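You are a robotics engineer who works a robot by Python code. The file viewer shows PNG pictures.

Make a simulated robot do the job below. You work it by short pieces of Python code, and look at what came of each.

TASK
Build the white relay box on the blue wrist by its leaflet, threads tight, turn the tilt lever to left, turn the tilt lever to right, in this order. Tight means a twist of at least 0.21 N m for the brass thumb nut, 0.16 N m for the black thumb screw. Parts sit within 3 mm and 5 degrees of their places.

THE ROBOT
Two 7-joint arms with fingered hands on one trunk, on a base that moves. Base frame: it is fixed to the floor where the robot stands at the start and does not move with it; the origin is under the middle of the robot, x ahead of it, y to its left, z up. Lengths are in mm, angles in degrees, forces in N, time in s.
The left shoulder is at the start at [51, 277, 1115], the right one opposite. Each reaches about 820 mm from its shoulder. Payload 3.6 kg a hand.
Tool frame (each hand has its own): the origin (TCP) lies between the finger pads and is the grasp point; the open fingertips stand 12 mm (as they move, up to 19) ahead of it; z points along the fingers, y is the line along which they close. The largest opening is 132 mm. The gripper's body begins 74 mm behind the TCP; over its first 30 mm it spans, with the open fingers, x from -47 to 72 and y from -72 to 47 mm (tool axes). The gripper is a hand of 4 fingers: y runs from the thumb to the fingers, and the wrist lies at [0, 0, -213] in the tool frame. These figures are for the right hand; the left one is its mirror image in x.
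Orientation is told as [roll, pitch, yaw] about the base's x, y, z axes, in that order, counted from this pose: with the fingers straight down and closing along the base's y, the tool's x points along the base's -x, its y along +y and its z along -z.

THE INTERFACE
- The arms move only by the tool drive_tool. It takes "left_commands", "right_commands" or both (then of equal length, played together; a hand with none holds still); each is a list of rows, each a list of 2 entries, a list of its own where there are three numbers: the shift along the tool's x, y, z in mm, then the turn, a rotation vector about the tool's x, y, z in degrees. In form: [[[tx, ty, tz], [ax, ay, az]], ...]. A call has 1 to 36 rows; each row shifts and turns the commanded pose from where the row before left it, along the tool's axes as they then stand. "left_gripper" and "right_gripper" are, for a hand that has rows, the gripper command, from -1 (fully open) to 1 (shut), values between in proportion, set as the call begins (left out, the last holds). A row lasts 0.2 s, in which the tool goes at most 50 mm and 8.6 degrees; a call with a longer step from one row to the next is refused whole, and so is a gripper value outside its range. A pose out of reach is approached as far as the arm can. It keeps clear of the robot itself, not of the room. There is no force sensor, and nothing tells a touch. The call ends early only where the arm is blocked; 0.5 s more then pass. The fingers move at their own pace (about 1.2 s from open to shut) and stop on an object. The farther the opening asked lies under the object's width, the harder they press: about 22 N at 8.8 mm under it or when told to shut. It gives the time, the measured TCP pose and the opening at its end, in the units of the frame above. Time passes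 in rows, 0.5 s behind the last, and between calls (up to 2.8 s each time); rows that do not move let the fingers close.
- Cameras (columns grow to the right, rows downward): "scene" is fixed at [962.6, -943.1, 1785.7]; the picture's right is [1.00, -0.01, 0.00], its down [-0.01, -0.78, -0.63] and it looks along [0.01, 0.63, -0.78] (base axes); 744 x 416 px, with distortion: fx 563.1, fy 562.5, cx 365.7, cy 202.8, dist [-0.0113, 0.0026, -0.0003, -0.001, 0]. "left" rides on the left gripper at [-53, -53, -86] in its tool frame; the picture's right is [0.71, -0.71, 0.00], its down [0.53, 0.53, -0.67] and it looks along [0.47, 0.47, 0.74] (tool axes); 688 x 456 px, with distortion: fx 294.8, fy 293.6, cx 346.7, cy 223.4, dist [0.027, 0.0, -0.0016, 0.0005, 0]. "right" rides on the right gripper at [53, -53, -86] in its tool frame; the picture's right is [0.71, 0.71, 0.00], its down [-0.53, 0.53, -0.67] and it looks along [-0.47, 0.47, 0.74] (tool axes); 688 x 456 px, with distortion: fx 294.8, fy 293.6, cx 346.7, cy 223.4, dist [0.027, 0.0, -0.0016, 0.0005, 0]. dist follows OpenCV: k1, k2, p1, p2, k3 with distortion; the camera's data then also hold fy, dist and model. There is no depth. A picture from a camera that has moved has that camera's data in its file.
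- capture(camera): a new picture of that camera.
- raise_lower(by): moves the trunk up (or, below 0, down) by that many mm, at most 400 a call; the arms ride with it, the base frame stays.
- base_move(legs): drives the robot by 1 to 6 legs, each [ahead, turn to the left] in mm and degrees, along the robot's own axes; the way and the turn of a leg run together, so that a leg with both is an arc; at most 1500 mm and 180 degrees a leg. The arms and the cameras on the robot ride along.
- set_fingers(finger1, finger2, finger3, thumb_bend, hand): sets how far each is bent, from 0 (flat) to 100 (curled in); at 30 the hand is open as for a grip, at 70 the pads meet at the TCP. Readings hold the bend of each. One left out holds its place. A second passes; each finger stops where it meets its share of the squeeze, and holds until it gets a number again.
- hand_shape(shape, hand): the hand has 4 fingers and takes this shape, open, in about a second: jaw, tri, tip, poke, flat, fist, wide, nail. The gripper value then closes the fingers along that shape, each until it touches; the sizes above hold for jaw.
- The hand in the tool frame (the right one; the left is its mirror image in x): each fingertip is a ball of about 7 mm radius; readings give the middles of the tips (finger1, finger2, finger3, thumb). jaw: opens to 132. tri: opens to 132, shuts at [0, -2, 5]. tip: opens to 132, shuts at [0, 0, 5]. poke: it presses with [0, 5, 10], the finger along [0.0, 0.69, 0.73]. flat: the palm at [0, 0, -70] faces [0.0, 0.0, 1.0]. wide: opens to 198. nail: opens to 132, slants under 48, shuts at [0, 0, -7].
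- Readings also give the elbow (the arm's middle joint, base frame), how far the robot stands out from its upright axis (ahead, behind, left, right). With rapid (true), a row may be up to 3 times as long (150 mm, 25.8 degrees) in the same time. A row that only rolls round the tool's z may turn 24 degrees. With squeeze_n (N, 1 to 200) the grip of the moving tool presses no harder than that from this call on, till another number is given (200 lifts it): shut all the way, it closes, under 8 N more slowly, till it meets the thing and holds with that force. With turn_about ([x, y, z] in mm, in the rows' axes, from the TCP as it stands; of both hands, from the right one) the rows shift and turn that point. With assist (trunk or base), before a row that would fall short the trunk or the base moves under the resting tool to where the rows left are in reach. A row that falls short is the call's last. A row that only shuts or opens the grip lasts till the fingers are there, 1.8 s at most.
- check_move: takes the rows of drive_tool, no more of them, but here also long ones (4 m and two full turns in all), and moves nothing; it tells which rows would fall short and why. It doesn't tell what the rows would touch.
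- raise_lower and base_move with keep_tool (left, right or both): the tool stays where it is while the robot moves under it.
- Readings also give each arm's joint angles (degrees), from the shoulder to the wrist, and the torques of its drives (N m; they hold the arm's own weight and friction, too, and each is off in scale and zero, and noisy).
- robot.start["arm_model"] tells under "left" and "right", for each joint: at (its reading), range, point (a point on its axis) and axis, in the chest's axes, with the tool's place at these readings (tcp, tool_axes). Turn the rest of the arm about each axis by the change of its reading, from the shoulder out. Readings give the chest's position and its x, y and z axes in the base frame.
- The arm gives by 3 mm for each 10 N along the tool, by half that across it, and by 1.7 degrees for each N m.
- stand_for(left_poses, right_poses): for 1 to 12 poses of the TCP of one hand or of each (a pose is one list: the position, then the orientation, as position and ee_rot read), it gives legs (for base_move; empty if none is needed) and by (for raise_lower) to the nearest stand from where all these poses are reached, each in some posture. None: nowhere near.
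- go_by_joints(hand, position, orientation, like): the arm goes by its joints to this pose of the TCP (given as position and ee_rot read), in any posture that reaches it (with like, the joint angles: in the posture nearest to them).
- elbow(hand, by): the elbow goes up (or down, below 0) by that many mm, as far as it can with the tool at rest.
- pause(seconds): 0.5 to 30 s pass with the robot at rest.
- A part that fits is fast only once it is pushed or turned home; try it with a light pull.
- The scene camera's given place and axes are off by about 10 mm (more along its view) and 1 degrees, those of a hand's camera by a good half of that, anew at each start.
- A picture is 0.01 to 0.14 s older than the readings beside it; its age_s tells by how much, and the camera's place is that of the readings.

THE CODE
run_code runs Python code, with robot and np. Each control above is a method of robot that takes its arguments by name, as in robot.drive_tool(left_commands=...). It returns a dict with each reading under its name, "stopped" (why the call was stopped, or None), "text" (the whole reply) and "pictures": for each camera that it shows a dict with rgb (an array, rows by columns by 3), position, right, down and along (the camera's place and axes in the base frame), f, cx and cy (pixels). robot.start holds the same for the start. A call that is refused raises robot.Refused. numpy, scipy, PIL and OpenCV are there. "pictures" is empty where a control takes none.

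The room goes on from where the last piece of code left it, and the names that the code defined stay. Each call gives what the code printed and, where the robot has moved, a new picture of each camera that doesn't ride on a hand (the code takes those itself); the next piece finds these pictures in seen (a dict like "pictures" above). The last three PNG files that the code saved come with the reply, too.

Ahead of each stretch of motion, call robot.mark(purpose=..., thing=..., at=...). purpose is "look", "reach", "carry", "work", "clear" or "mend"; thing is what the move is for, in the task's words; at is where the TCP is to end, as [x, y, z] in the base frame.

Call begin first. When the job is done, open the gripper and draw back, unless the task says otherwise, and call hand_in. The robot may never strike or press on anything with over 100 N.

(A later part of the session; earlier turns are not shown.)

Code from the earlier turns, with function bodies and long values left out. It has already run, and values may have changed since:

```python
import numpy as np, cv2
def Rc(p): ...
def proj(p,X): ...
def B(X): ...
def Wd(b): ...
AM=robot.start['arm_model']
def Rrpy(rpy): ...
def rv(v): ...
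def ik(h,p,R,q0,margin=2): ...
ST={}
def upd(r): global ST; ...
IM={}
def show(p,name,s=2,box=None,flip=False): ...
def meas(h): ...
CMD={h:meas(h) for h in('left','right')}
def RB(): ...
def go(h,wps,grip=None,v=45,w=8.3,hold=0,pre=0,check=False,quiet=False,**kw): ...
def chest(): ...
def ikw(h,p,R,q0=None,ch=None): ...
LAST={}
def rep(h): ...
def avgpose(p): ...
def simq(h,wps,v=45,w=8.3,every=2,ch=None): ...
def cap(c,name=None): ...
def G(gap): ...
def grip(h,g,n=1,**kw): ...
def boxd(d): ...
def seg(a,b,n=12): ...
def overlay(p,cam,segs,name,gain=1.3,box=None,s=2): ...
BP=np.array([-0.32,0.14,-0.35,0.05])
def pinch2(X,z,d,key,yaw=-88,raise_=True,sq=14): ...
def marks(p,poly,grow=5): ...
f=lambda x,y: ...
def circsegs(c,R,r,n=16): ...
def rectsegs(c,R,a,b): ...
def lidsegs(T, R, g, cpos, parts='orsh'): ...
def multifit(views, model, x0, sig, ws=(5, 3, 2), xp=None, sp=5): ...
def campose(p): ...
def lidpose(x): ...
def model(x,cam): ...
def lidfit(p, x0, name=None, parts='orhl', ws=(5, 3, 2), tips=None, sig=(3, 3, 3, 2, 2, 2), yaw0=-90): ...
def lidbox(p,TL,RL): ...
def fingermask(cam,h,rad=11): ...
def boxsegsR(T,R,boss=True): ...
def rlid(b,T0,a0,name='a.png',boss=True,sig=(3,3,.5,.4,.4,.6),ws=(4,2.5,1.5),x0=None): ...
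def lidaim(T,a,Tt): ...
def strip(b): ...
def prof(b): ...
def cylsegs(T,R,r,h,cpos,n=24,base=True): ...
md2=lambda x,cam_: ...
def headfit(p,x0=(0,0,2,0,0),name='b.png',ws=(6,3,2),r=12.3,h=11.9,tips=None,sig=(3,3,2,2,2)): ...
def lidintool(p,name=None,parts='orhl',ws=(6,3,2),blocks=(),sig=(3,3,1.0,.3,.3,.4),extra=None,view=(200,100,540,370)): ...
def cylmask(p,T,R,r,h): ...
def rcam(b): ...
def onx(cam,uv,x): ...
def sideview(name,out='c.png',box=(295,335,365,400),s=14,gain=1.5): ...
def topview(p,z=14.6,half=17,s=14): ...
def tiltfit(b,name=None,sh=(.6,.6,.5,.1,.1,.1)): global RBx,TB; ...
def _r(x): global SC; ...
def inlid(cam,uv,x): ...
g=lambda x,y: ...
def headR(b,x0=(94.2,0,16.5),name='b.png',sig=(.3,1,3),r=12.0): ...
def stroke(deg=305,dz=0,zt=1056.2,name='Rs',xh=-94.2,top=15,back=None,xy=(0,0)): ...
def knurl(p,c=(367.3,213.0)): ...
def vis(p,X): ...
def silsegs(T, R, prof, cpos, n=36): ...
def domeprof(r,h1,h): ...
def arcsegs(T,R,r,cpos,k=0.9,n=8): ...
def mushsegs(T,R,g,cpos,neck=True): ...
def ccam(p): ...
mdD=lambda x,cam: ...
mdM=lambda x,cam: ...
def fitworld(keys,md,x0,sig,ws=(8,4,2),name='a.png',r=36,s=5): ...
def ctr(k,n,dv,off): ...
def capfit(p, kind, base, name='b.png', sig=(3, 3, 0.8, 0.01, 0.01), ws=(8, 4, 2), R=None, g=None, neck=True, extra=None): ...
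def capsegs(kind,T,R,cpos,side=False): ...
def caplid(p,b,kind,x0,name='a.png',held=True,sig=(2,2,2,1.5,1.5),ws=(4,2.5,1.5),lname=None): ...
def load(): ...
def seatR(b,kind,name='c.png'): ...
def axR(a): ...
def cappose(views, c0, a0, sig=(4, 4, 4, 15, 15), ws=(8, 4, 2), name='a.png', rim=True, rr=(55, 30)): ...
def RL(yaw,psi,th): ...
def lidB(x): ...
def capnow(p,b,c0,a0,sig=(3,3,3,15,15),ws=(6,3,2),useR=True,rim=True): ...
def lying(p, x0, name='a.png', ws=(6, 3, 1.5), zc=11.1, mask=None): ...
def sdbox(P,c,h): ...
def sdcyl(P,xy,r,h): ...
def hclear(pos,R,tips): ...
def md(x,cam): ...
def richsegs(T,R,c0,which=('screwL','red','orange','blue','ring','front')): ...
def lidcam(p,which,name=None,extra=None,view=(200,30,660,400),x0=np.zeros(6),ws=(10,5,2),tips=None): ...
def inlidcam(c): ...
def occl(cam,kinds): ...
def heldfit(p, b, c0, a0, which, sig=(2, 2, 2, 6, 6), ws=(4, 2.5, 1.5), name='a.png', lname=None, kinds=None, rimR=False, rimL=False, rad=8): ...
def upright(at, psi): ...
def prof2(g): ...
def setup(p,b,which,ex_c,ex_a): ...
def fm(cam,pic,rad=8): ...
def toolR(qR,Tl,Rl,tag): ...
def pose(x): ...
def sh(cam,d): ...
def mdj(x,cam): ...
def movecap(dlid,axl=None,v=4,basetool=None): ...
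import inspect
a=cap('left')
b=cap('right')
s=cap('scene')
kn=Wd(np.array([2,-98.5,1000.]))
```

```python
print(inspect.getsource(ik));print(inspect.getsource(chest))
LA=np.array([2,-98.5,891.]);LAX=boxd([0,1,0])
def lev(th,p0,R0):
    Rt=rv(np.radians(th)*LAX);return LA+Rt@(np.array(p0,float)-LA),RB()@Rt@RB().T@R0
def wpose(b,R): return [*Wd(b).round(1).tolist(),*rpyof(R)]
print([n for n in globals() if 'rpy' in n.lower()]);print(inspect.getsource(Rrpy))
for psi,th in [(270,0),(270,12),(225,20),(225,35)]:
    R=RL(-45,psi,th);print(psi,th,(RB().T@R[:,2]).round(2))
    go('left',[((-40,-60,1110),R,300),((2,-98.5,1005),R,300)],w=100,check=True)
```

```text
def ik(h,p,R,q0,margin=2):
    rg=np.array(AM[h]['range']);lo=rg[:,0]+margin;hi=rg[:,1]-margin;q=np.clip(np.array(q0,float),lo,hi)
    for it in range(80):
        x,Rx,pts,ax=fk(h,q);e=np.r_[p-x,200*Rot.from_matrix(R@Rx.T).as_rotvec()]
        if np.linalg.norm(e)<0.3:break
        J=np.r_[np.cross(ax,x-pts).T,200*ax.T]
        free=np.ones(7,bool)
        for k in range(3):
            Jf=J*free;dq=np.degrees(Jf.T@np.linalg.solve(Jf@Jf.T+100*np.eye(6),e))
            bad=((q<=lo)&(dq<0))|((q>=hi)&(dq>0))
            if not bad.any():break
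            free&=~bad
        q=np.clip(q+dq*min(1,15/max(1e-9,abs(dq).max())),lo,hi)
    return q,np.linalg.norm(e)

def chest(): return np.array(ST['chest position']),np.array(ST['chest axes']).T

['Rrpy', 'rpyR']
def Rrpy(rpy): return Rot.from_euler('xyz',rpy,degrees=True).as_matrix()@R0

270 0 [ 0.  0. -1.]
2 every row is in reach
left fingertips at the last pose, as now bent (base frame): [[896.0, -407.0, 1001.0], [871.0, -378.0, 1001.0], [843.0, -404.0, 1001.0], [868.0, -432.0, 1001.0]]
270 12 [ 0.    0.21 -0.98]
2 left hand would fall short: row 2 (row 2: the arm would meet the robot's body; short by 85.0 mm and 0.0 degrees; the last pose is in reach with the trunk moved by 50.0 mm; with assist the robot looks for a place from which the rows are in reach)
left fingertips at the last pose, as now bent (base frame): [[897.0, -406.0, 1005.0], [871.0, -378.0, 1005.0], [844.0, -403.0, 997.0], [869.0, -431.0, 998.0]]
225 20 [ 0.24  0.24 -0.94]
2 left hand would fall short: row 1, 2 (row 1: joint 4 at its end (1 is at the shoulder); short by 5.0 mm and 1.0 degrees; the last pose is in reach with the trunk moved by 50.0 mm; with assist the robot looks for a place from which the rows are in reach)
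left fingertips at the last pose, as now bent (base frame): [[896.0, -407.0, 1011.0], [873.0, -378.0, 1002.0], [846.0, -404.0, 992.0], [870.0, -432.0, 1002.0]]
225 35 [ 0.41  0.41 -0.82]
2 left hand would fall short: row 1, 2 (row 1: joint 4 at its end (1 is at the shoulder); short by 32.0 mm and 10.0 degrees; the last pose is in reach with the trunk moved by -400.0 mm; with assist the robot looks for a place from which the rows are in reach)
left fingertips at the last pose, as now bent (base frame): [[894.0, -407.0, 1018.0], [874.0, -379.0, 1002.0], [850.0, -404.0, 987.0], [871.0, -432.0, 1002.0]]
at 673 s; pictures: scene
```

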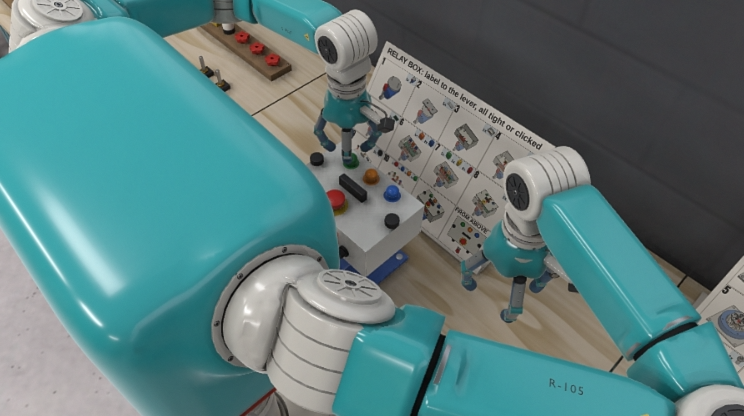

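```python
from scipy.optimize import minimize
rg=np.array(AM['left']['range'])
c0,C0=chest()
def marg(q): return np.minimum(q-rg[:,0],rg[:,1]-q)
def sweep(d,dz,R,p0=(2,-98.5,1003),ths=(0,-20,-40,-62,0,20,35,45,55,62),turn=0,verbose=False):
    Ct=rv([0,0,np.radians(turn)])
    ch=(c0-d*(rv([0,0,np.radians(turn/2)])@C0[:,0])+[0,0,dz],Ct@C0)
    q=np.array(ST['left_joint angles']);out=[]
    for (b_,R_) in [((-52,49-d,1094+dz),CMD['left'][1])]: q,e,pts=ikw('left',Wd(np.array(b_,float)),R_,q,ch)
    q00=None
    for th in ths:
        if th==0 and q00 is not None:q=q00
        b_,R_=lev(th,p0,R);q,e,pts=ikw('left',Wd(b_),R_,q,ch)
        if q00 is None:q00=q
        out.append((th,e,marg(q).min()))
        if verbose:print(th,b_.round(),q.round(),round(e,1),'elbow',pts[3].round(),'wrist',pts[5].round())
    return np.array(out)
res=[]
for d in (120,180,250):
  for dz in (0,-100):
    for psi,th in [(270,25),(270,45),(240,30),(225,35),(240,45),(225,45),(250,60),(240,60)]:
        o=sweep(d,dz,RL(-45,psi,th));bad=[int(t) for t,e,m in o if e>1]
        print(d,dz,psi,th,'bad',bad,'marg',o[:,2].round().astype(int).tolist())
```

```text
120 0 270 25 bad [45, 55, 62] marg [18, 8, 3, 5, 18, 7, 3, 2, 2, 2]
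120 0 270 45 bad [-40, -62, 45, 55, 62] marg [2, 2, 2, 2, 2, 2, 2, 2, 2, 2]
120 0 240 30 bad [55, 62] marg [12, 2, 5, 10, 12, 14, 8, 6, 2, 2]
120 0 225 35 bad [62] marg [8, 4, 5, 6, 8, 18, 13, 9, 5, 2]
120 0 240 45 bad [0, -20, -40, -62, 0, 62] marg [2, 2, 2, 2, 2, 7, 2, 2, 2, 2]
120 0 225 45 bad [0, 0] marg [2, 4, 17, 17, 2, 5, 12, 11, 9, 4]
120 0 250 60 bad [-20, -40, -62] marg [4, 2, 2, 2, 4, 7, 2, 2, 2, 2]
120 0 240 60 bad [0, -20, -40, -62, 0] marg [2, 2, 2, 2, 2, 2, 2, 2, 2, 2]
120 -100 270 25 bad [55, 62] marg [10, 5, 2, 12, 10, 2, 2, 2, 2, 2]
120 -100 270 45 bad [-20, -40, -62, 55, 62] marg [2, 2, 2, 2, 2, 2, 2, 2, 2, 2]
120 -100 240 30 bad [62] marg [12, 2, 5, 18, 12, 8, 3, 2, 2, 2]
120 -100 225 35 bad [] marg [9, 3, 6, 4, 9, 14, 7, 4, 2, 2]
120 -100 240 45 bad [-20] marg [4, 2, 7, 23, 4, 7, 2, 3, 2, 2]
120 -100 225 45 bad [] marg [5, 2, 3, 4, 5, 16, 8, 4, 2, 2]
120 -100 250 60 bad [-20, -40, -62] marg [3, 2, 2, 2, 3, 19, 17, 11, 4, 2]
120 -100 240 60 bad [0, -20, -40, -62, 0] marg [2, 2, 2, 2, 2, 2, 2, 2, 2, 2]
180 0 270 25 bad [45, 55, 62] marg [24, 15, 6, 3, 24, 13, 8, 2, 2, 2]
180 0 270 45 bad [-20, -40, -62, 45, 55, 62] marg [2, 2, 2, 2, 2, 9, 7, 2, 2, 2]
180 0 240 30 bad [55, 62] marg [16, 9, 3, 3, 16, 21, 15, 8, 2, 2]
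180 0 225 35 bad [62] marg [15, 12, 14, 14, 15, 22, 20, 16, 4, 2]
180 0 240 45 bad [0, 0, 62] marg [2, 2, 32, 44, 2, 27, 17, 8, 2, 2]
180 0 225 45 bad [] marg [2, 4, 9, 10, 2, 10, 15, 18, 12, 4]
180 0 250 60 bad [-20, -40, -62] marg [3, 2, 2, 2, 3, 4, 2, 2, 2, 2]
180 0 240 60 bad [0, -20, -40, -62, 0] marg [2, 2, 2, 2, 2, 2, 2, 2, 2, 2]
180 -100 270 25 bad [55, 62] marg [16, 16, 12, 18, 16, 6, 2, 2, 2, 2]
180 -100 270 45 bad [-40, 55, 62] marg [10, 2, 2, 17, 10, 3, 2, 2, 2, 2]
180 -100 240 30 bad [62] marg [22, 13, 15, 19, 22, 14, 8, 6, 4, 2]
180 -100 225 35 bad [] marg [19, 14, 20, 29, 19, 20, 13, 10, 8, 3]
180 -100 240 45 bad [] marg [8, 2, 10, 21, 8, 16, 9, 7, 5, 5]
180 -100 225 45 bad [] marg [15, 8, 3, 3, 15, 23, 16, 12, 9, 8]
180 -100 250 60 bad [-20, -40, -62] marg [2, 2, 2, 2, 2, 26, 18, 11, 4, 2]
180 -100 240 60 bad [0, -20, -40, -62, 0] marg [2, 2, 2, 2, 2, 9, 2, 2, 2, 2]
250 0 270 25 bad [45, 55, 62] marg [27, 22, 22, 33, 27, 21, 2, 2, 2, 2]
250 0 270 45 bad [-20, -40, -62, 45, 55, 62] marg [3, 2, 2, 2, 3, 12, 10, 2, 2, 2]
250 0 240 30 bad [55, 62] marg [22, 21, 29, 34, 22, 27, 18, 3, 2, 2]
250 0 225 35 bad [55, 62] marg [23, 28, 48, 39, 23, 26, 25, 13, 2, 2]
250 0 240 45 bad [62] marg [2, 2, 13, 19, 2, 16, 24, 16, 3, 2]
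250 0 225 45 bad [62] marg [12, 13, 18, 17, 12, 15, 19, 21, 9, 2]
250 0 250 60 bad [0, -20, -40, -62, 0] marg [2, 2, 2, 2, 2, 3, 2, 2, 2, 2]
250 0 240 60 bad [0, -62, 0, 20, 35, 45, 55, 62] marg [2, 5, 13, 2, 2, 2, 2, 2, 2, 2]
250 -100 270 25 bad [45, 55, 62] marg [23, 30, 26, 35, 23, 13, 9, 2, 2, 2]
250 -100 270 45 bad [-40, 55, 62] marg [15, 5, 2, 16, 15, 12, 9, 8, 2, 2]
250 -100 240 30 bad [55, 62] marg [33, 27, 29, 42, 33, 21, 15, 13, 2, 2]
250 -100 225 35 bad [62] marg [33, 28, 33, 28, 33, 27, 20, 17, 8, 2]
250 -100 240 45 bad [] marg [13, 5, 3, 4, 13, 20, 19, 16, 12, 4]
250 -100 225 45 bad [] marg [23, 23, 30, 29, 23, 27, 24, 20, 17, 9]
250 -100 250 60 bad [0, -20, -40, -62, 0] marg [2, 2, 2, 2, 2, 9, 2, 2, 2, 2]
250 -100 240 60 bad [0, 0] marg [2, 2, 27, 44, 2, 4, 12, 16, 20, 16]
at 673 s; pictures: none, as the robot has not moved
```

```python
from PIL import Image,ImageDraw
def foot(p,name,s=2,flip=False):
    im=Image.fromarray(np.clip(p['rgb']*0.9,0,255).astype(np.uint8)).resize((p['rgb'].shape[1]*s,p['rgb'].shape[0]*s));d=ImageDraw.Draw(im);n=0
    for v0,v1,col in[(-570,-50,'blue'),(-770,-570,'red')]:
        P=np.concatenate([seg(np.array(a_,float),np.array(b_,float),30) for a_,b_ in [((-300,v0,0),(340,v0,0)),((340,v0,0),(340,v1,0)),((-300,v0,0),(-300,v1,0))]])
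        X=np.array([Wd(x) for x in P]);Y=(X-p['position'])@Rc(p);ok=(Y[:,2]>0)&(np.abs(Y[:,0]/Y[:,2])<1.2)&(np.abs(Y[:,1]/Y[:,2])<.8)
        if ok.any():
            for u,v in proj(p,X[ok])*s:d.ellipse((u-2,v-2,u+2,v+2),fill=col)
        if col=='red':n=ok.sum()
    if name:(im.rotate(180) if flip else im).save(name)
    return n
cnt={k:foot(p,None,1) for k,p in IM.items() if isinstance(p,dict) and 'rgb' in p and k[0] in 'LR' and len(k)<=3}
print({k:int(v) for k,v in cnt.items() if v>30})
foot(b,'b.png',2,True)
for th in (30,35):
  for gap in (44,50):
    r_=gap/2+6;tips=[[-r_,0,4.5],[0,r_,4.5],[r_,0,4.5],[0,-r_,4.5]]
    R=RL(-45,225,th)
    for z in (1060,1040,1020,994):print(th,gap,z,hclear(Wd(np.array([0,-100.5,z])),R,tips))
```

```text
{'L1': 90, 'R2': 32, 'R3': 90, 'L3': 45, 'L4': 42, 'L5': 41, 'L6': 42, 'L7': 50, 'L8': 51, 'R6': 52, 'L9': 47, 'R7': 52, 'L10': 47, 'R8': 52, 'L11': 56, 'L12': 56, 'R14': 45, 'R15': 46, 'L13': 58, 'R16': 54, 'L14': 58, 'L15': 58, 'L16': 33, 'R17': 54, 'L17': 33, 'R18': 54, 'R19': 54, 'R20': 54, 'L19': 90, 'R21': 54, 'Rn2': 54, 'Rn3': 54, 'Rn4': 54, 'L28': 56, 'Rn5': 54, 'L32': 90, 'L33': 90, 'R37': 55, 'L34': 90, 'L35': 90, 'L36': 90, 'R38': 55, 'L37': 90, 'L38': 90, 'L39': 90, 'L40': 90, 'L41': 90, 'L42': 90, 'L43': 90, 'L44': 90, 'L45': 90, 'L46': 90, 'L47': 90, 'Ll0': 90, 'Ll1': 90, 'Ll2': 90, 'Ll3': 90, 'Ll4': 90, 'Rl5': 55, 'Rl6': 55, 'Rl7': 55, 'Rl8': 55, 'Rl9': 55, 'Ls1': 90, 'Ls2': 90, 'Ls3': 41, 'Rs3': 59, 'Ls4': 41, 'Rs4': 59, 'Ls5': 41, 'Rs5': 59, 'Ls6': 49, 'Rs6': 55, 'Rs7': 55, 'Ls8': 49, 'Rs8': 55, 'Rs': 59, 'LsA': 41, 'LsB': 41, 'LsC': 35, 'Rn': 59, 'Rs2': 59, 'Lc1': 90, 'Lc2': 90, 'Lc3': 90, 'Lc4': 90, 'Rc4': 59, 'Lc5': 90, 'Rc5': 59, 'Lc6': 90, 'Rc6': 59, 'Lc7': 90, 'Rc7': 59, 'Lc8': 90, 'Rc8': 59, 'Lc9': 90, 'Rc9':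 59, 'Lb1': 90, 'Lb2': 90, 'Lb3': 90, 'Lb4': 90, 'Rb4': 59, 'Lb5': 90, 'Rb5': 59, 'Lb6': 90, 'Rb6': 59, 'Lb7': 90, 'Rb7': 59, 'Rb8': 59, 'Lo1': 90, 'Lo2': 90, 'Lo3': 90, 'Lo4': 90, 'Ro4': 59, 'Lo5': 90, 'Ro5': 59, 'Lo6': 90, 'Ro6': 59, 'Lo7': 90, 'Ro7': 59, 'Ro8': 59, 'Lg1': 90, 'Lg2': 90, 'Lg3': 90, 'Lg4': 90, 'Rg4': 59, 'Lg5': 90, 'Rg5': 59, 'Lg6': 90, 'Rg6': 59, 'Lg7': 90, 'Rg7': 59, 'Lg8': 90, 'Rg8': 59, 'Lg9': 90, 'Rg9': 59}
30 44 1060 {'f1': ('mush', 29.3), 'f2': ('box', 17.5), 'f3': ('box', 49.7), 'th': ('box', 53.0), 'cam': ('mush', 111.7), 'palm': ('mush', 83.7)}
30 44 1040 {'f1': ('box', 18.3), 'f2': ('box', 9.2), 'f3': ('box', 49.7), 'th': ('box', 51.1), 'cam': ('mush', 98.2), 'palm': ('mush', 71.3)}
30 44 1020 {'f1': ('box', 14.5), 'f2': ('box', 7.5), 'f3': ('box', 49.7), 'th': ('box', 51.1), 'cam': ('mush', 86.6), 'palm': ('box', 60.7)}
30 44 994 {'f1': ('box', 13.3), 'f2': ('box', 7.5), 'f3': ('box', 49.7), 'th': ('box', 51.1), 'cam': ('box', 74.2), 'palm': ('box', 45.1)}
30 50 1060 {'f1': ('mush', 28.4), 'f2': ('box', 15.8), 'f3': ('box', 51.5), 'th': ('box', 55.1), 'cam': ('mush', 111.7), 'palm': ('mush', 83.7)}
30 50 1040 {'f1': ('box', 17.2), 'f2': ('box', 7.4), 'f3': ('box', 51.5), 'th': ('box', 53.3), 'cam': ('mush', 98.2), 'palm': ('mush', 71.3)}
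30 50 1020 {'f1': ('box', 13.1), 'f2': ('box', 5.7), 'f3': ('box', 51.5), 'th': ('box', 53.3), 'cam': ('mush', 86.6), 'palm': ('box', 60.7)}
30 50 994 {'f1': ('box', 11.8), 'f2': ('box', 5.7), 'f3': ('box', 51.5), 'th': ('box', 53.3), 'cam': ('box', 74.2), 'palm': ('box', 45.1)}
35 44 1060 {'f1': ('mush', 30.0), 'f2': ('box', 17.5), 'f3': ('box', 48.6), 'th': ('box', 52.8), 'cam': ('mush', 114.5), 'palm': ('mush', 86.0)}
35 44 1040 {'f1': ('box', 19.7), 'f2': ('box', 9.4), 'f3': ('box', 48.6), 'th': ('box', 50.9), 'cam': ('mush', 101.4), 'palm': ('mush', 74.8)}
35 44 1020 {'f1': ('box', 16.2), 'f2': ('box', 8.0), 'f3': ('box', 48.6), 'th': ('box', 50.9), 'cam': ('mush', 90.2), 'palm': ('box', 61.5)}
35 44 994 {'f1': ('box', 15.2), 'f2': ('box', 8.0), 'f3': ('box', 48.6), 'th': ('box', 50.9), 'cam': ('box', 79.1), 'palm': ('box', 47.5)}
35 50 1060 {'f1': ('mush', 29.2), 'f2': ('box', 15.7), 'f3': ('box', 50.3), 'th': ('box', 55.0), 'cam': ('mush', 114.5), 'palm': ('mush', 86.0)}
35 50 1040 {'f1': ('box', 19.0), 'f2': ('box', 7.7), 'f3': ('box', 50.3), 'th': ('box', 53.1), 'cam': ('mush', 101.4), 'palm': ('mush', 74.8)}
35 50 1020 {'f1': ('box', 14.9), 'f2': ('box', 6.1), 'f3': ('box', 50.3), 'th': ('box', 53.1), 'cam': ('mush', 90.2), 'palm': ('box', 61.5)}
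35 50 994 {'f1': ('box', 13.7), 'f2': ('box', 6.1), 'f3': ('box', 50.3), 'th': ('box', 53.1), 'cam': ('box', 79.1), 'palm': ('box', 47.5)}
at 673 s; pictures: b.png
```

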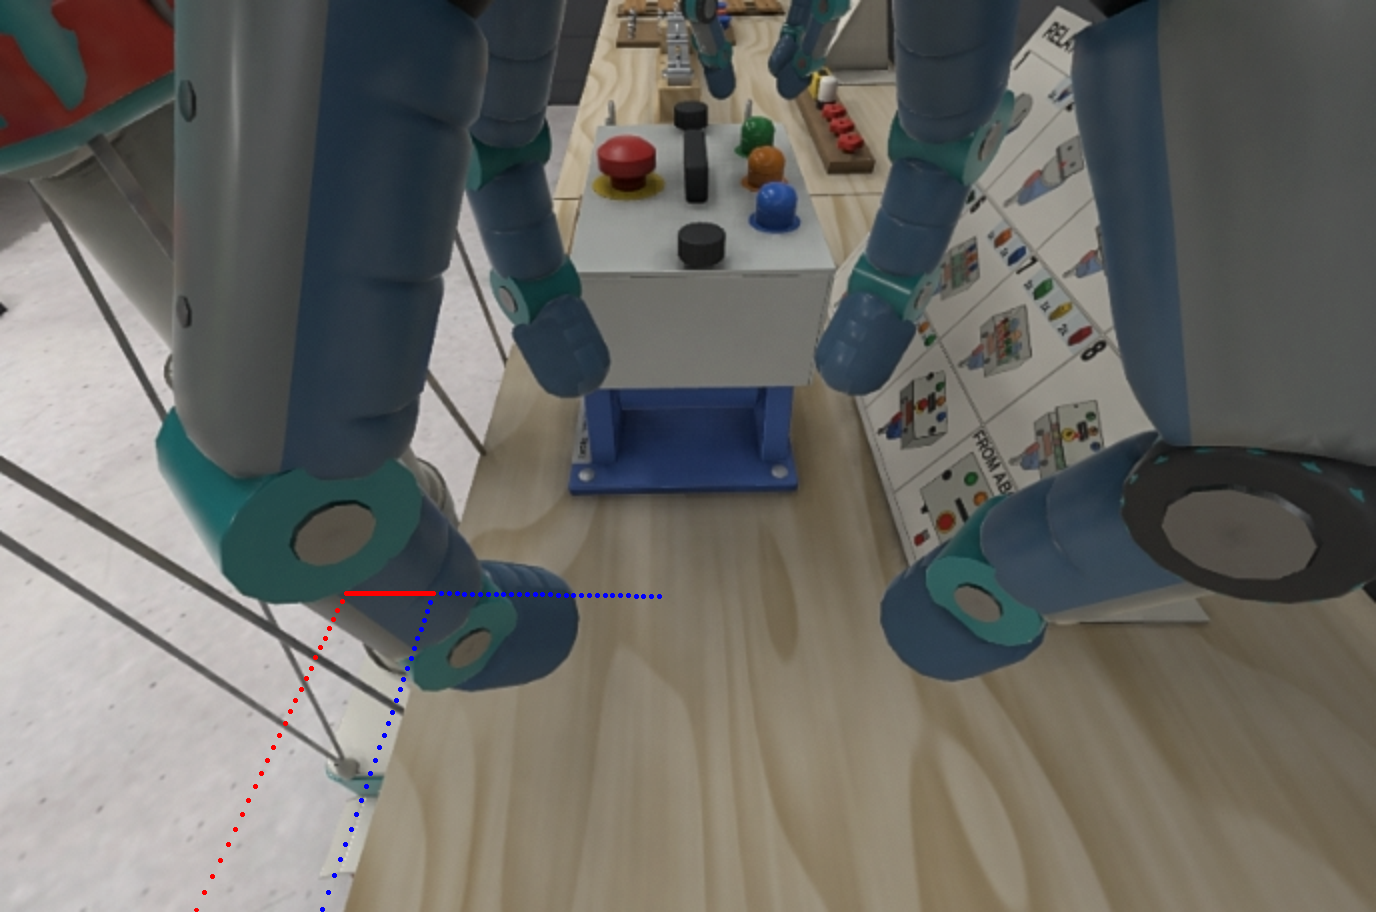

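```python
robot.mark(purpose='reach',thing='tilt lever',at=Wd(np.array([2,-98.5,995.])).round().tolist())
off={h:(CMD[h][0]-meas(h)[0],meas(h)[1].T@CMD[h][1]) for h in CMD}
r=upd(robot.base_move(legs=[[-190,0]]))
print([l for l in r['text'].split('\n') if not l.startswith(('left_','right_'))])
for h in CMD: CMD[h]=(meas(h)[0]+off[h][0],meas(h)[1]@off[h][1]);rep(h)
a=IM['Lt1']=LAST['left'];b=IM['Rt1']=LAST['right']
show(a['rgb']*1.2,'a.png',2);show(b['rgb']*1.2,'b.png',2,flip=True)
```

```text
['time_s: 675.1', 'trunk travel left (down, up): [-616.0, 60.0]', 'robot x, y, heading: [585.7, -691.7, 42.2]', 'stands out: [418.0, 261.0, 416.0, 612.0]', 'chest position: [586.1, -690.9, 1339.0]', 'chest axes: [[0.7382, 0.6746, -0.0027], [-0.6746, 0.7382, 0.0], [0.002, 0.0018, 1.0]]']
left B [ -47.61 -140.31 1092.6 ] yaw -43.1 err [ 0.48 -0.53  1.36] rot [-0.22 -0.26 -0.02] read [-0.1  0.3  2.2] gap 42.2 q [  68.   31.  -64.  112. -103.   99.  -44.]
right B [ 314.9  -175.35 1125.21] yaw 45.8 err [ 1.36 -1.36  1.81] rot [0.   0.33 0.23] read [ 2.  -0.8  1.9] gap 71.3 q [ 54.  76. -52. 135.  88. -91. -66.]
at 675 s; pictures: scene, a.png, b.png
```

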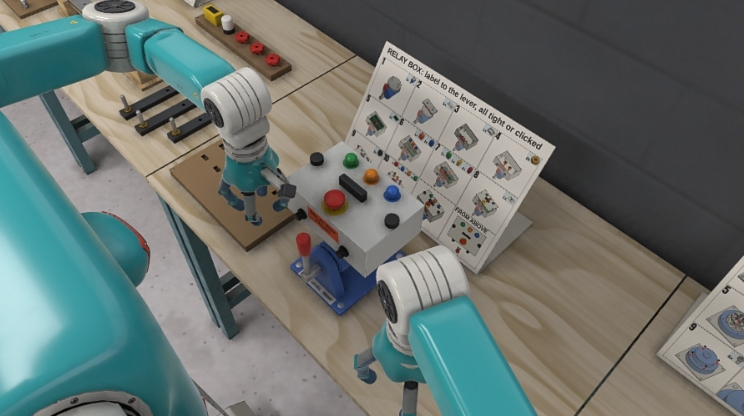

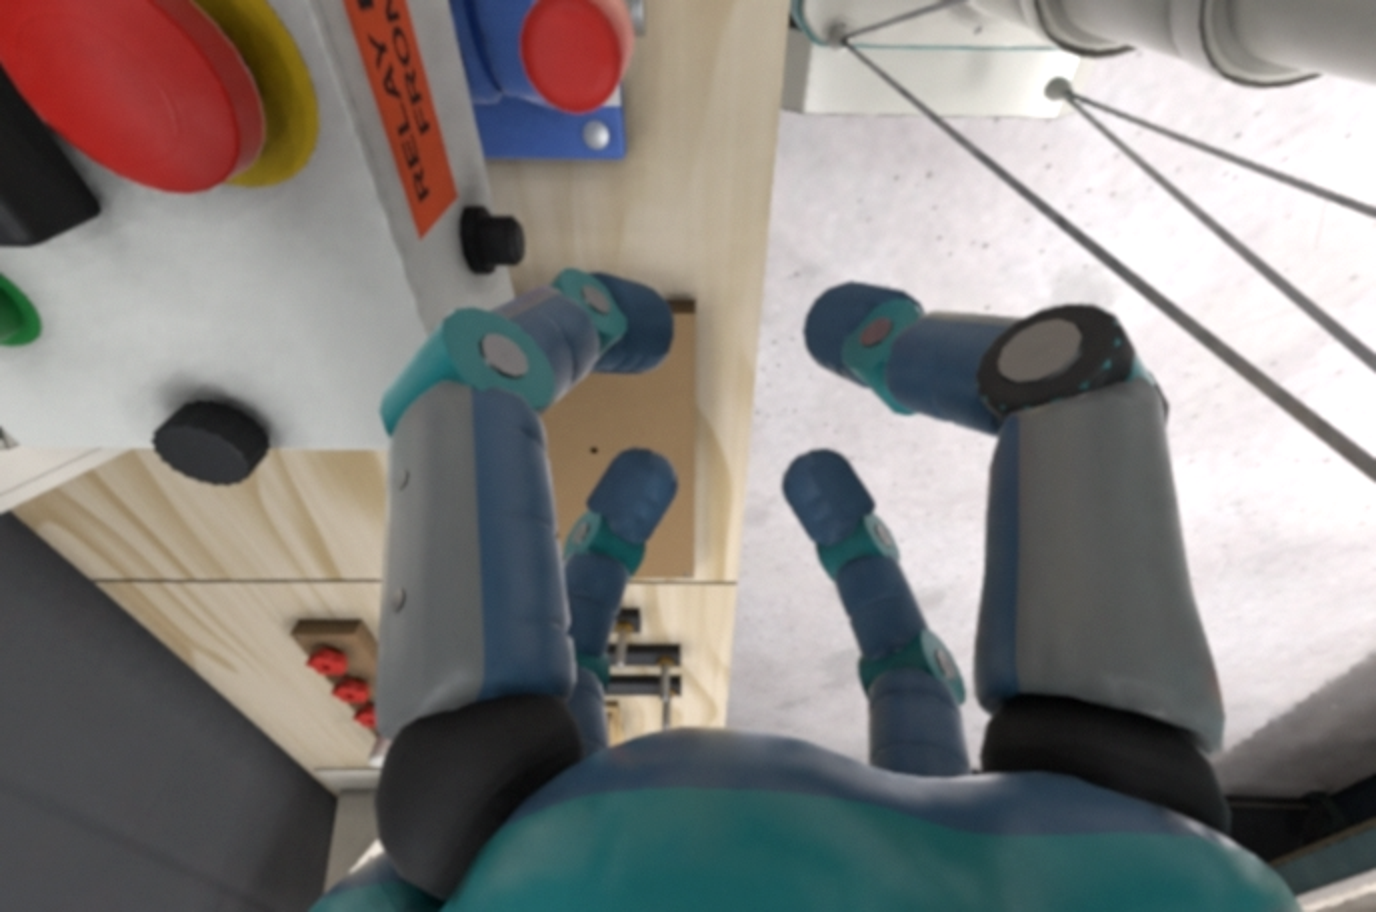

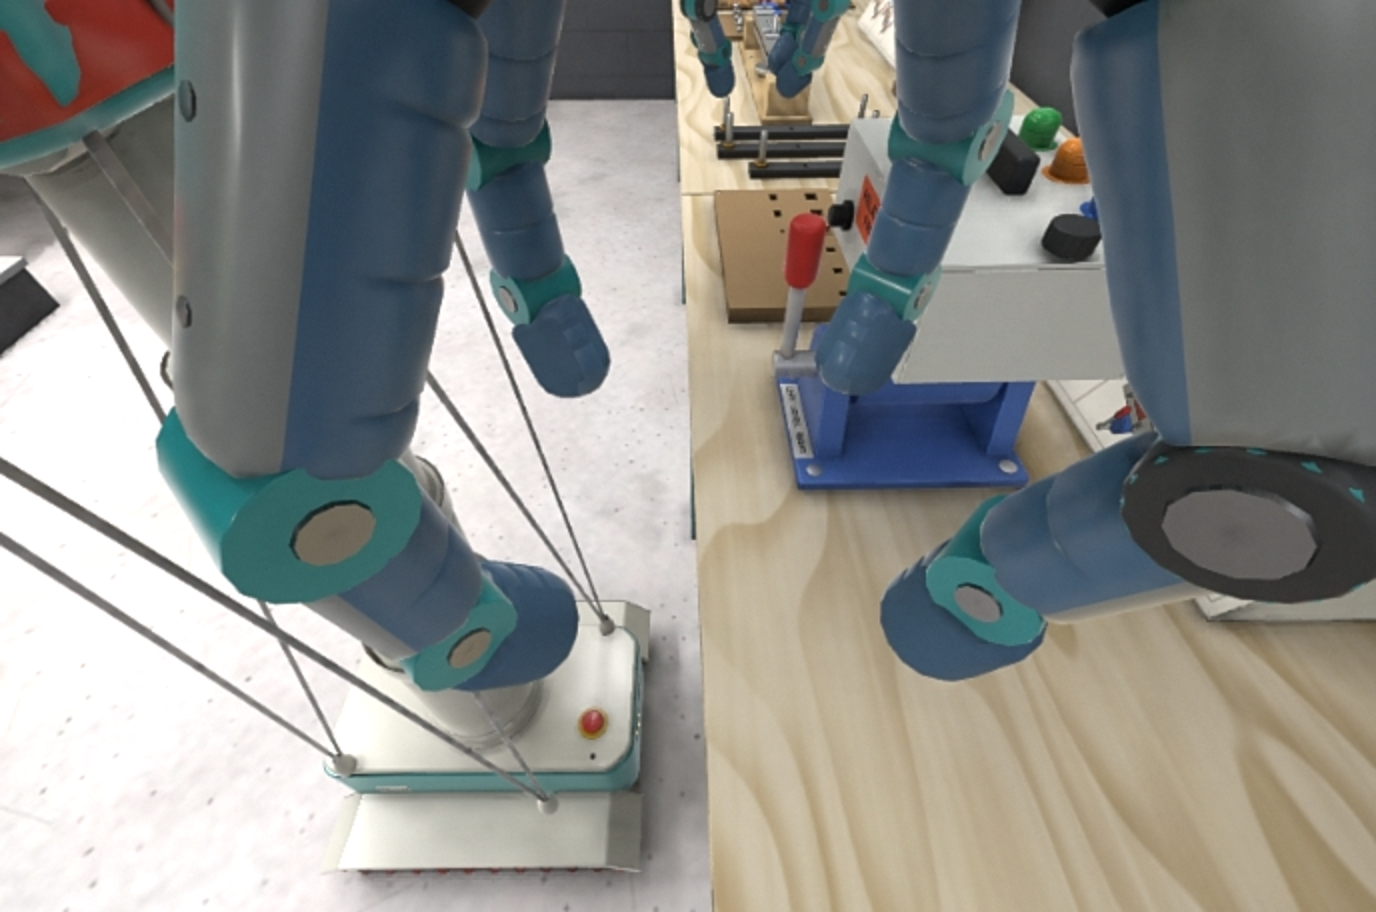

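```python
s=IM['St1']=cap('scene')
def ov(p,c,name,box,sc,th=0,flip=False):
    Rt=rv(np.radians(th)*LAX);T=lambda X:np.array([Wd(LA+Rt@x) for x in X])
    t=np.linspace(0,2*np.pi,40);circ=lambda r_,z:np.c_[r_*np.cos(t),r_*np.sin(t),z+0*t]
    hub=lambda r_,y:np.c_[r_*np.cos(t),y+0*t,r_*np.sin(t)]
    overlay(p,c,[T(circ(12,119)),T(circ(12,78)),T(circ(5,10)),T(hub(9,-8)),T(np.c_[0*t,0*t,t*20])],name,gain=1.2,box=box,s=sc)
    if flip:Image.open(name).rotate(180).save(name)
ov(a,ccam(a),'a.png',(210,0,350,100),8);ov(b,ccam(b),'b.png',(230,200,340,370),6,flip=True);show(s,'c.png',6,(270,170,430,320))
```

```text
at 675 s; pictures: a.png, b.png, c.png
```

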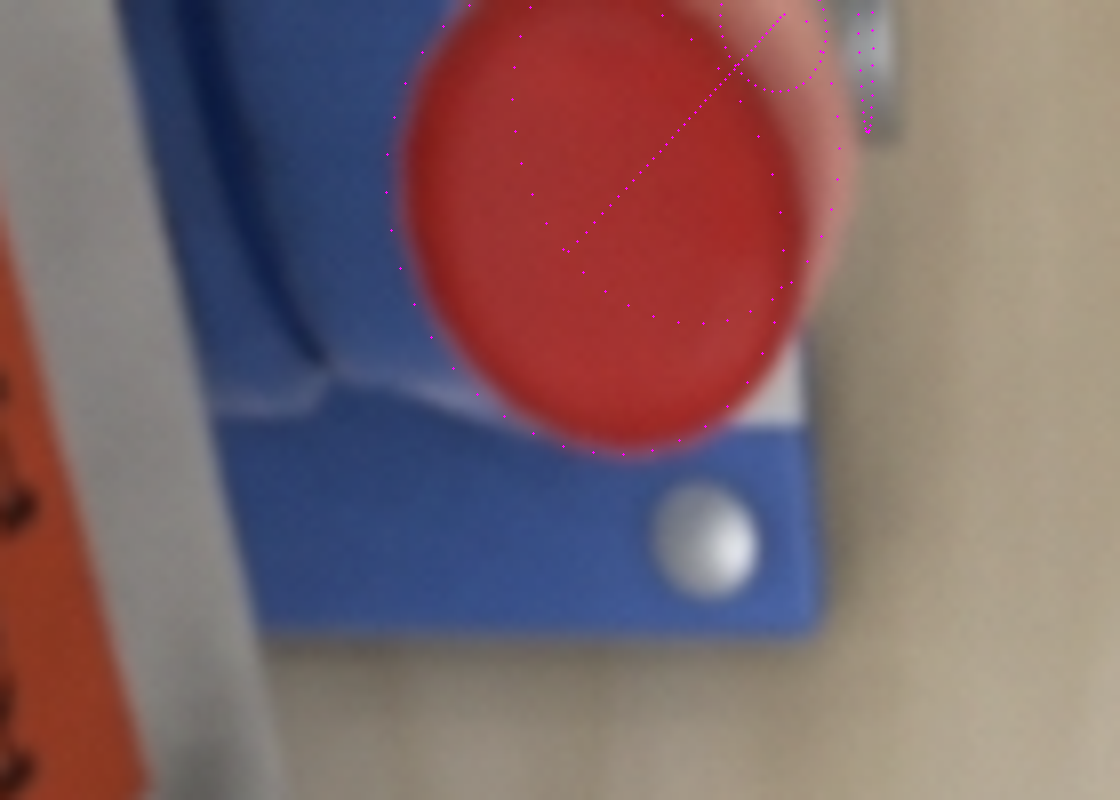

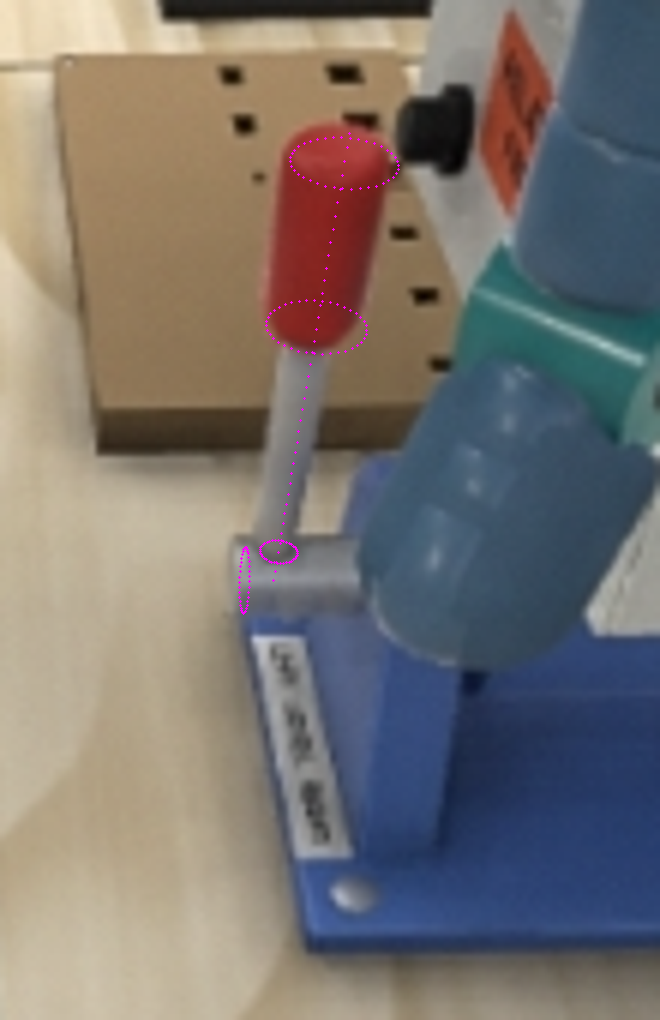

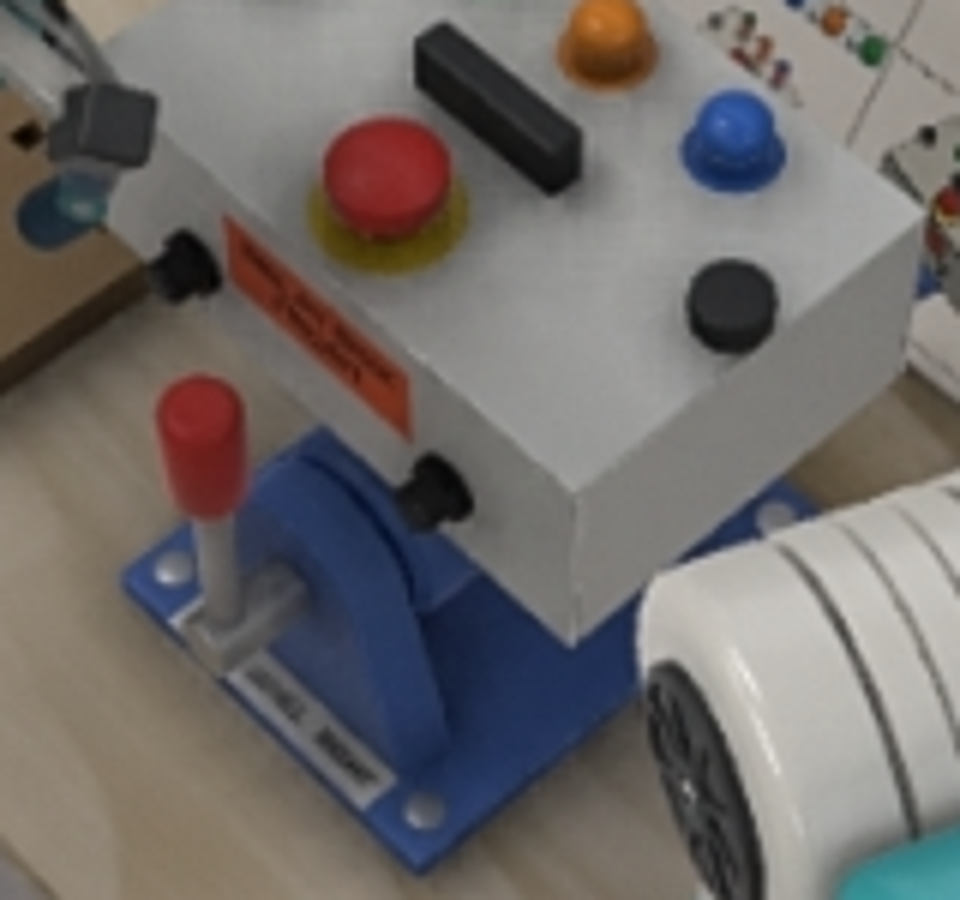

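```python
LA=np.array([2.2,-99.8,891.5])
RK=RL(-45,225,35);zk=RB().T@RK[:,2];PK=np.array([2.2,-99.8,991.])-4.5*zk+[0,0,-.7];print(PK)
wps=[(PK+[-6,-8,62],RK,300),(PK,RK,300)]+[(*lev(t,PK,RK),300) for t in (-15,-30,-45,-62,-45,-30,-15,0,15,30,40,45,50,55,60,62)]
go('left',wps,w=100,check=True)
simq('left',[(PK+[-6,-8,62],RK,20),(PK,RK,20)]+[(*lev(t,PK,RK),300) for t in list(range(-8,-65,-8))+list(range(-56,65,8))],every=2)
```

```text
[   0.37 -101.63  993.99]
18 left hand would fall short: row 15, 16, 17, 18 (row 15: the arm would meet the robot's body; short by 5.0 mm and 3.0 degrees; the last pose is in reach with the trunk moved by -500.0 mm; with assist the robot looks for a place from which the rows are in reach)
left fingertips at the last pose, as now bent (base frame): [[953.0, -476.0, 933.0], [935.0, -451.0, 956.0], [901.0, -466.0, 946.0], [919.0, -491.0, 923.0]]
1 [ -40. -134. 1084.] [  66.   32.  -64.  115. -110.   94.  -43.] 0.0 [-344. -178. 1260.] 501
3 [ -23. -122. 1070.] [  61.   35.  -66.  120. -125.   84.  -42.] 0.0 [-364. -193. 1238.] 511
5 [  -6. -110. 1056.] [  54.   36.  -68.  123. -142.   73.  -41.] 0.0 [-380. -215. 1208.] 523
7 [  -3. -106. 1025.] [  51.   35.  -70.  119. -146.   69.  -42.] 0.0 [-377. -222. 1193.] 520
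9 [   0. -102.  994.] [  49.   33.  -72.  115. -149.   66.  -43.] 0.0 [-372. -230. 1179.] 516
11 [ -28. -103.  989.] [  39.   44.  -69.  117. -151.   43.  -45.] 0.0 [-432. -279. 1167.] 510
13 [ -54. -103.  977.] [  31.   49.  -68.  111. -150.   16.  -47.] 0.1 [-464. -321. 1162.] 507
15 [ -75. -104.  959.] [  29.   50.  -74.   99. -147.  -14.  -47.] 0.1 [-468. -331. 1158.] 514
17 [ -91. -105.  935.] [  28.   43.  -79.   80. -148.  -42.  -41.] 0.0 [-441. -332. 1132.] 533
19 [ -75. -104.  959.] [  30.   50.  -75.   99. -145.  -14.  -48.] 0.1 [-468. -330. 1160.] 514
21 [ -54. -103.  977.] [  29.   49.  -66.  111. -146.   17.  -52.] 0.0 [-463. -326. 1157.] 507
23 [ -28. -103.  989.] [  35.   42.  -65.  117. -150.   45.  -50.] 0.0 [-429. -291. 1153.] 510
25 [   0. -102.  994.] [  45.   32.  -68.  115. -150.   68.  -47.] 0.0 [-370. -241. 1162.] 516
27 [  29. -101.  991.] [  55.   20.  -73.  105. -146.   85.  -47.] 0.0 [-295. -206. 1178.] 504
29 [  55. -100.  979.] [  62.    6.  -77.   89. -143.   95.  -50.] 0.0 [-214. -196. 1194.] 496
31 [ 77. -99. 961.] [  67.   -9.  -82.   66. -140.  100.  -57.] 0.1 [-131. -215. 1206.] 513
33 [ 93. -98. 938.] [  73.  -21.  -95.   43. -128.   98.  -62.] 23.4 [ -70. -246. 1223.] 510
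at 675 s; pictures: scene
```

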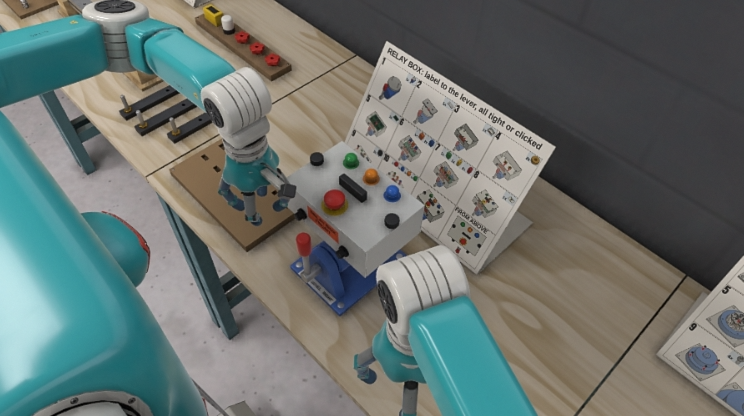

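```python
robot.mark(purpose='reach',thing='tilt lever',at=Wd(PK).round().tolist())
go('left',[(PK+[-2,-3,50],RK,20)],grip=G(48))
a=IM['Lt2']=LAST['left'];b=IM['Rt2']=cap('right')
ov(a,ccam(a),'a.png',(200,0,520,300),4);ov(b,ccam(b),'b.png',(200,200,380,456),4,flip=True)
print(ST['left_fingertips'],ST['chest position'])
```

```text
left joints allow a turn about the tool's z of: [210.0, -260.0]
left B [  -1.68 -107.75 1045.14] yaw -45.0 err [-0.05 -3.12  1.15] rot [-0.18 -0.28 -0.22] read [ 0.6 -2.5  1.2] gap 49.3 q [  53.   36.  -69.  122. -143.   72.  -42.]
[[-30.3, -0.5, 4.5], [0.7, 30.6, 5.2], [30.6, 0.1, 5.0], [-1.0, -31.6, 4.7]] [586.3, -692.5, 1338.7]
at 676 s; pictures: scene, a.png, b.png
```

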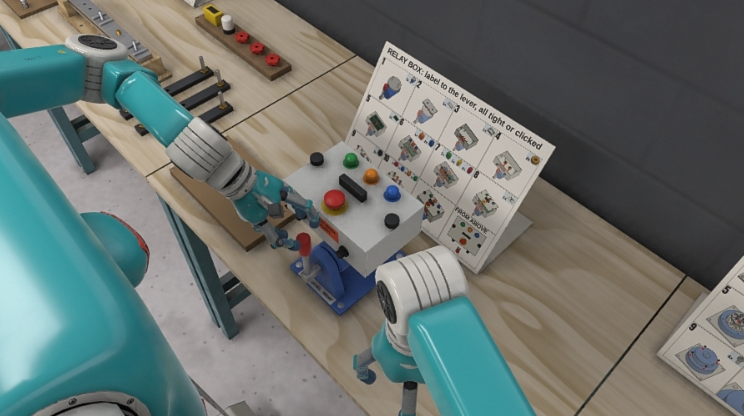

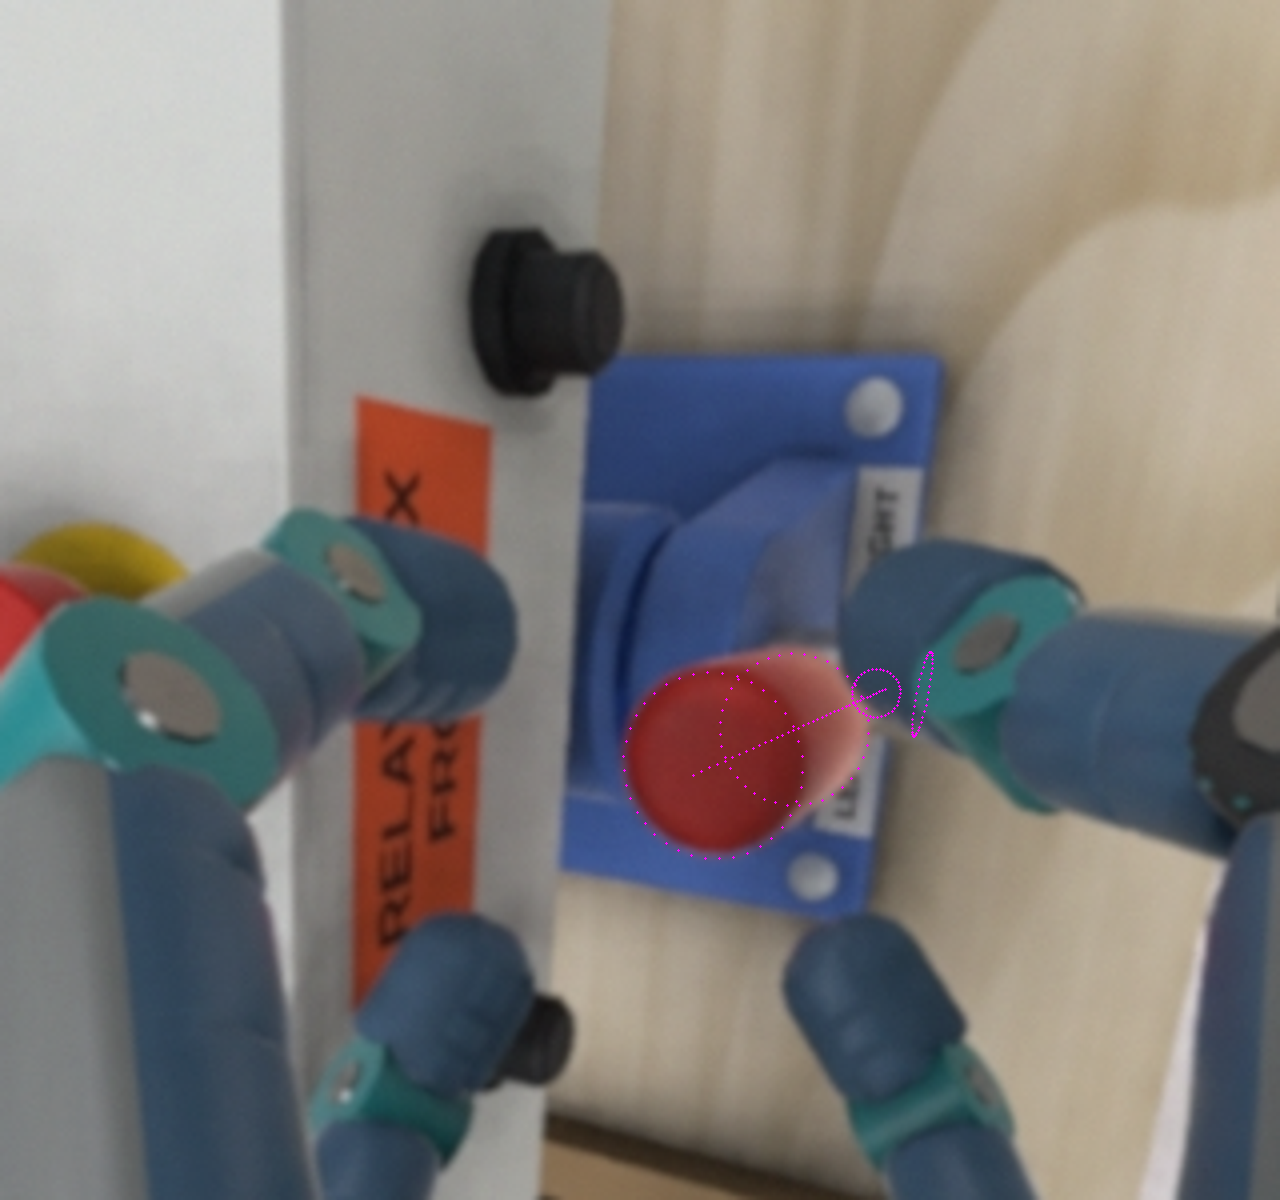

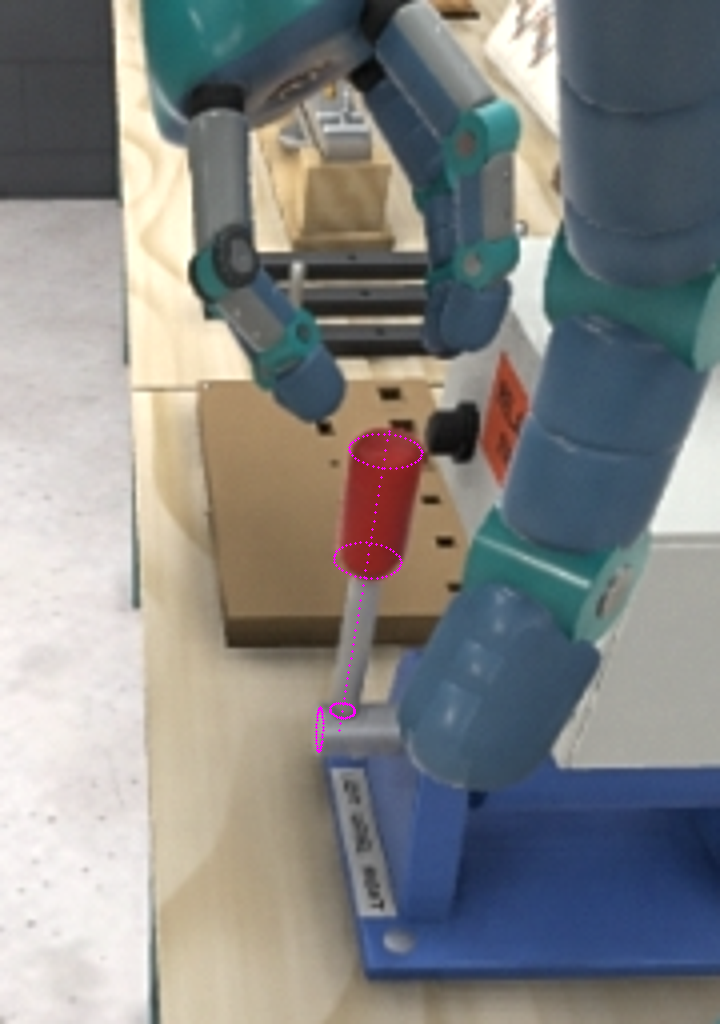

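```python
CMD['left']=(CMD['left'][0]+RB()@np.array([.2,-2.6,.5]),CMD['left'][1])
go('left',[(PK+[0,0,34],RK,20),(PK,RK,18)])
t0=np.array(ST['left_joint torques']);a=LAST['left']
e=B(avgpose(a)[0])-PK;print('err',e.round(1),ST['left_fingertips'])
if np.abs(e).max()<3:
    grip('left',1,squeeze_n=22);rep('left');load()
a=IM['Lt3']=LAST['left'];b=IM['Rt3']=cap('right')
ov(a,ccam(a),'a.png',(200,0,520,300),4);ov(b,ccam(b),'b.png',(200,200,380,456),4,flip=True)
```

```text
left joints allow a turn about the tool's z of: [200.0, -260.0]
left B [   1.43 -102.48  993.7 ] yaw -45.0 err [ 1.06 -0.86 -0.29] rot [-0.18 -0.26 -0.19] read [ 0.3 -0.1 -0.1] gap 49.3 q [  49.   34.  -72.  115. -148.   66.  -44.]
err [ 1.1 -0.9 -0.3] [[-30.3, -0.5, 4.5], [0.7, 30.6, 5.2], [30.6, 0.1, 5.0], [-1.0, -31.6, 4.7]]
left t 679.6 gap 23.7 [63.0, 65.0, 63.0, 64.0] [[-19.7, -0.3, 3.9], [-0.3, 16.0, 4.6], [18.8, -0.1, 4.3], [0.8, -15.9, 5.0]]
left B [   0.88 -102.07  992.89] yaw -45.0 err [ 0.5  -0.44 -1.09] rot [-0.73  0.19 -0.27] read [ 0.2 -0.  -0.6] gap 23.7 q [  50.   33.  -72.  115. -148.   66.  -44.]
err z -0.8 force [0.1 1.7 3.9] gap 23.7
at 680 s; pictures: scene, a.png, b.png
```

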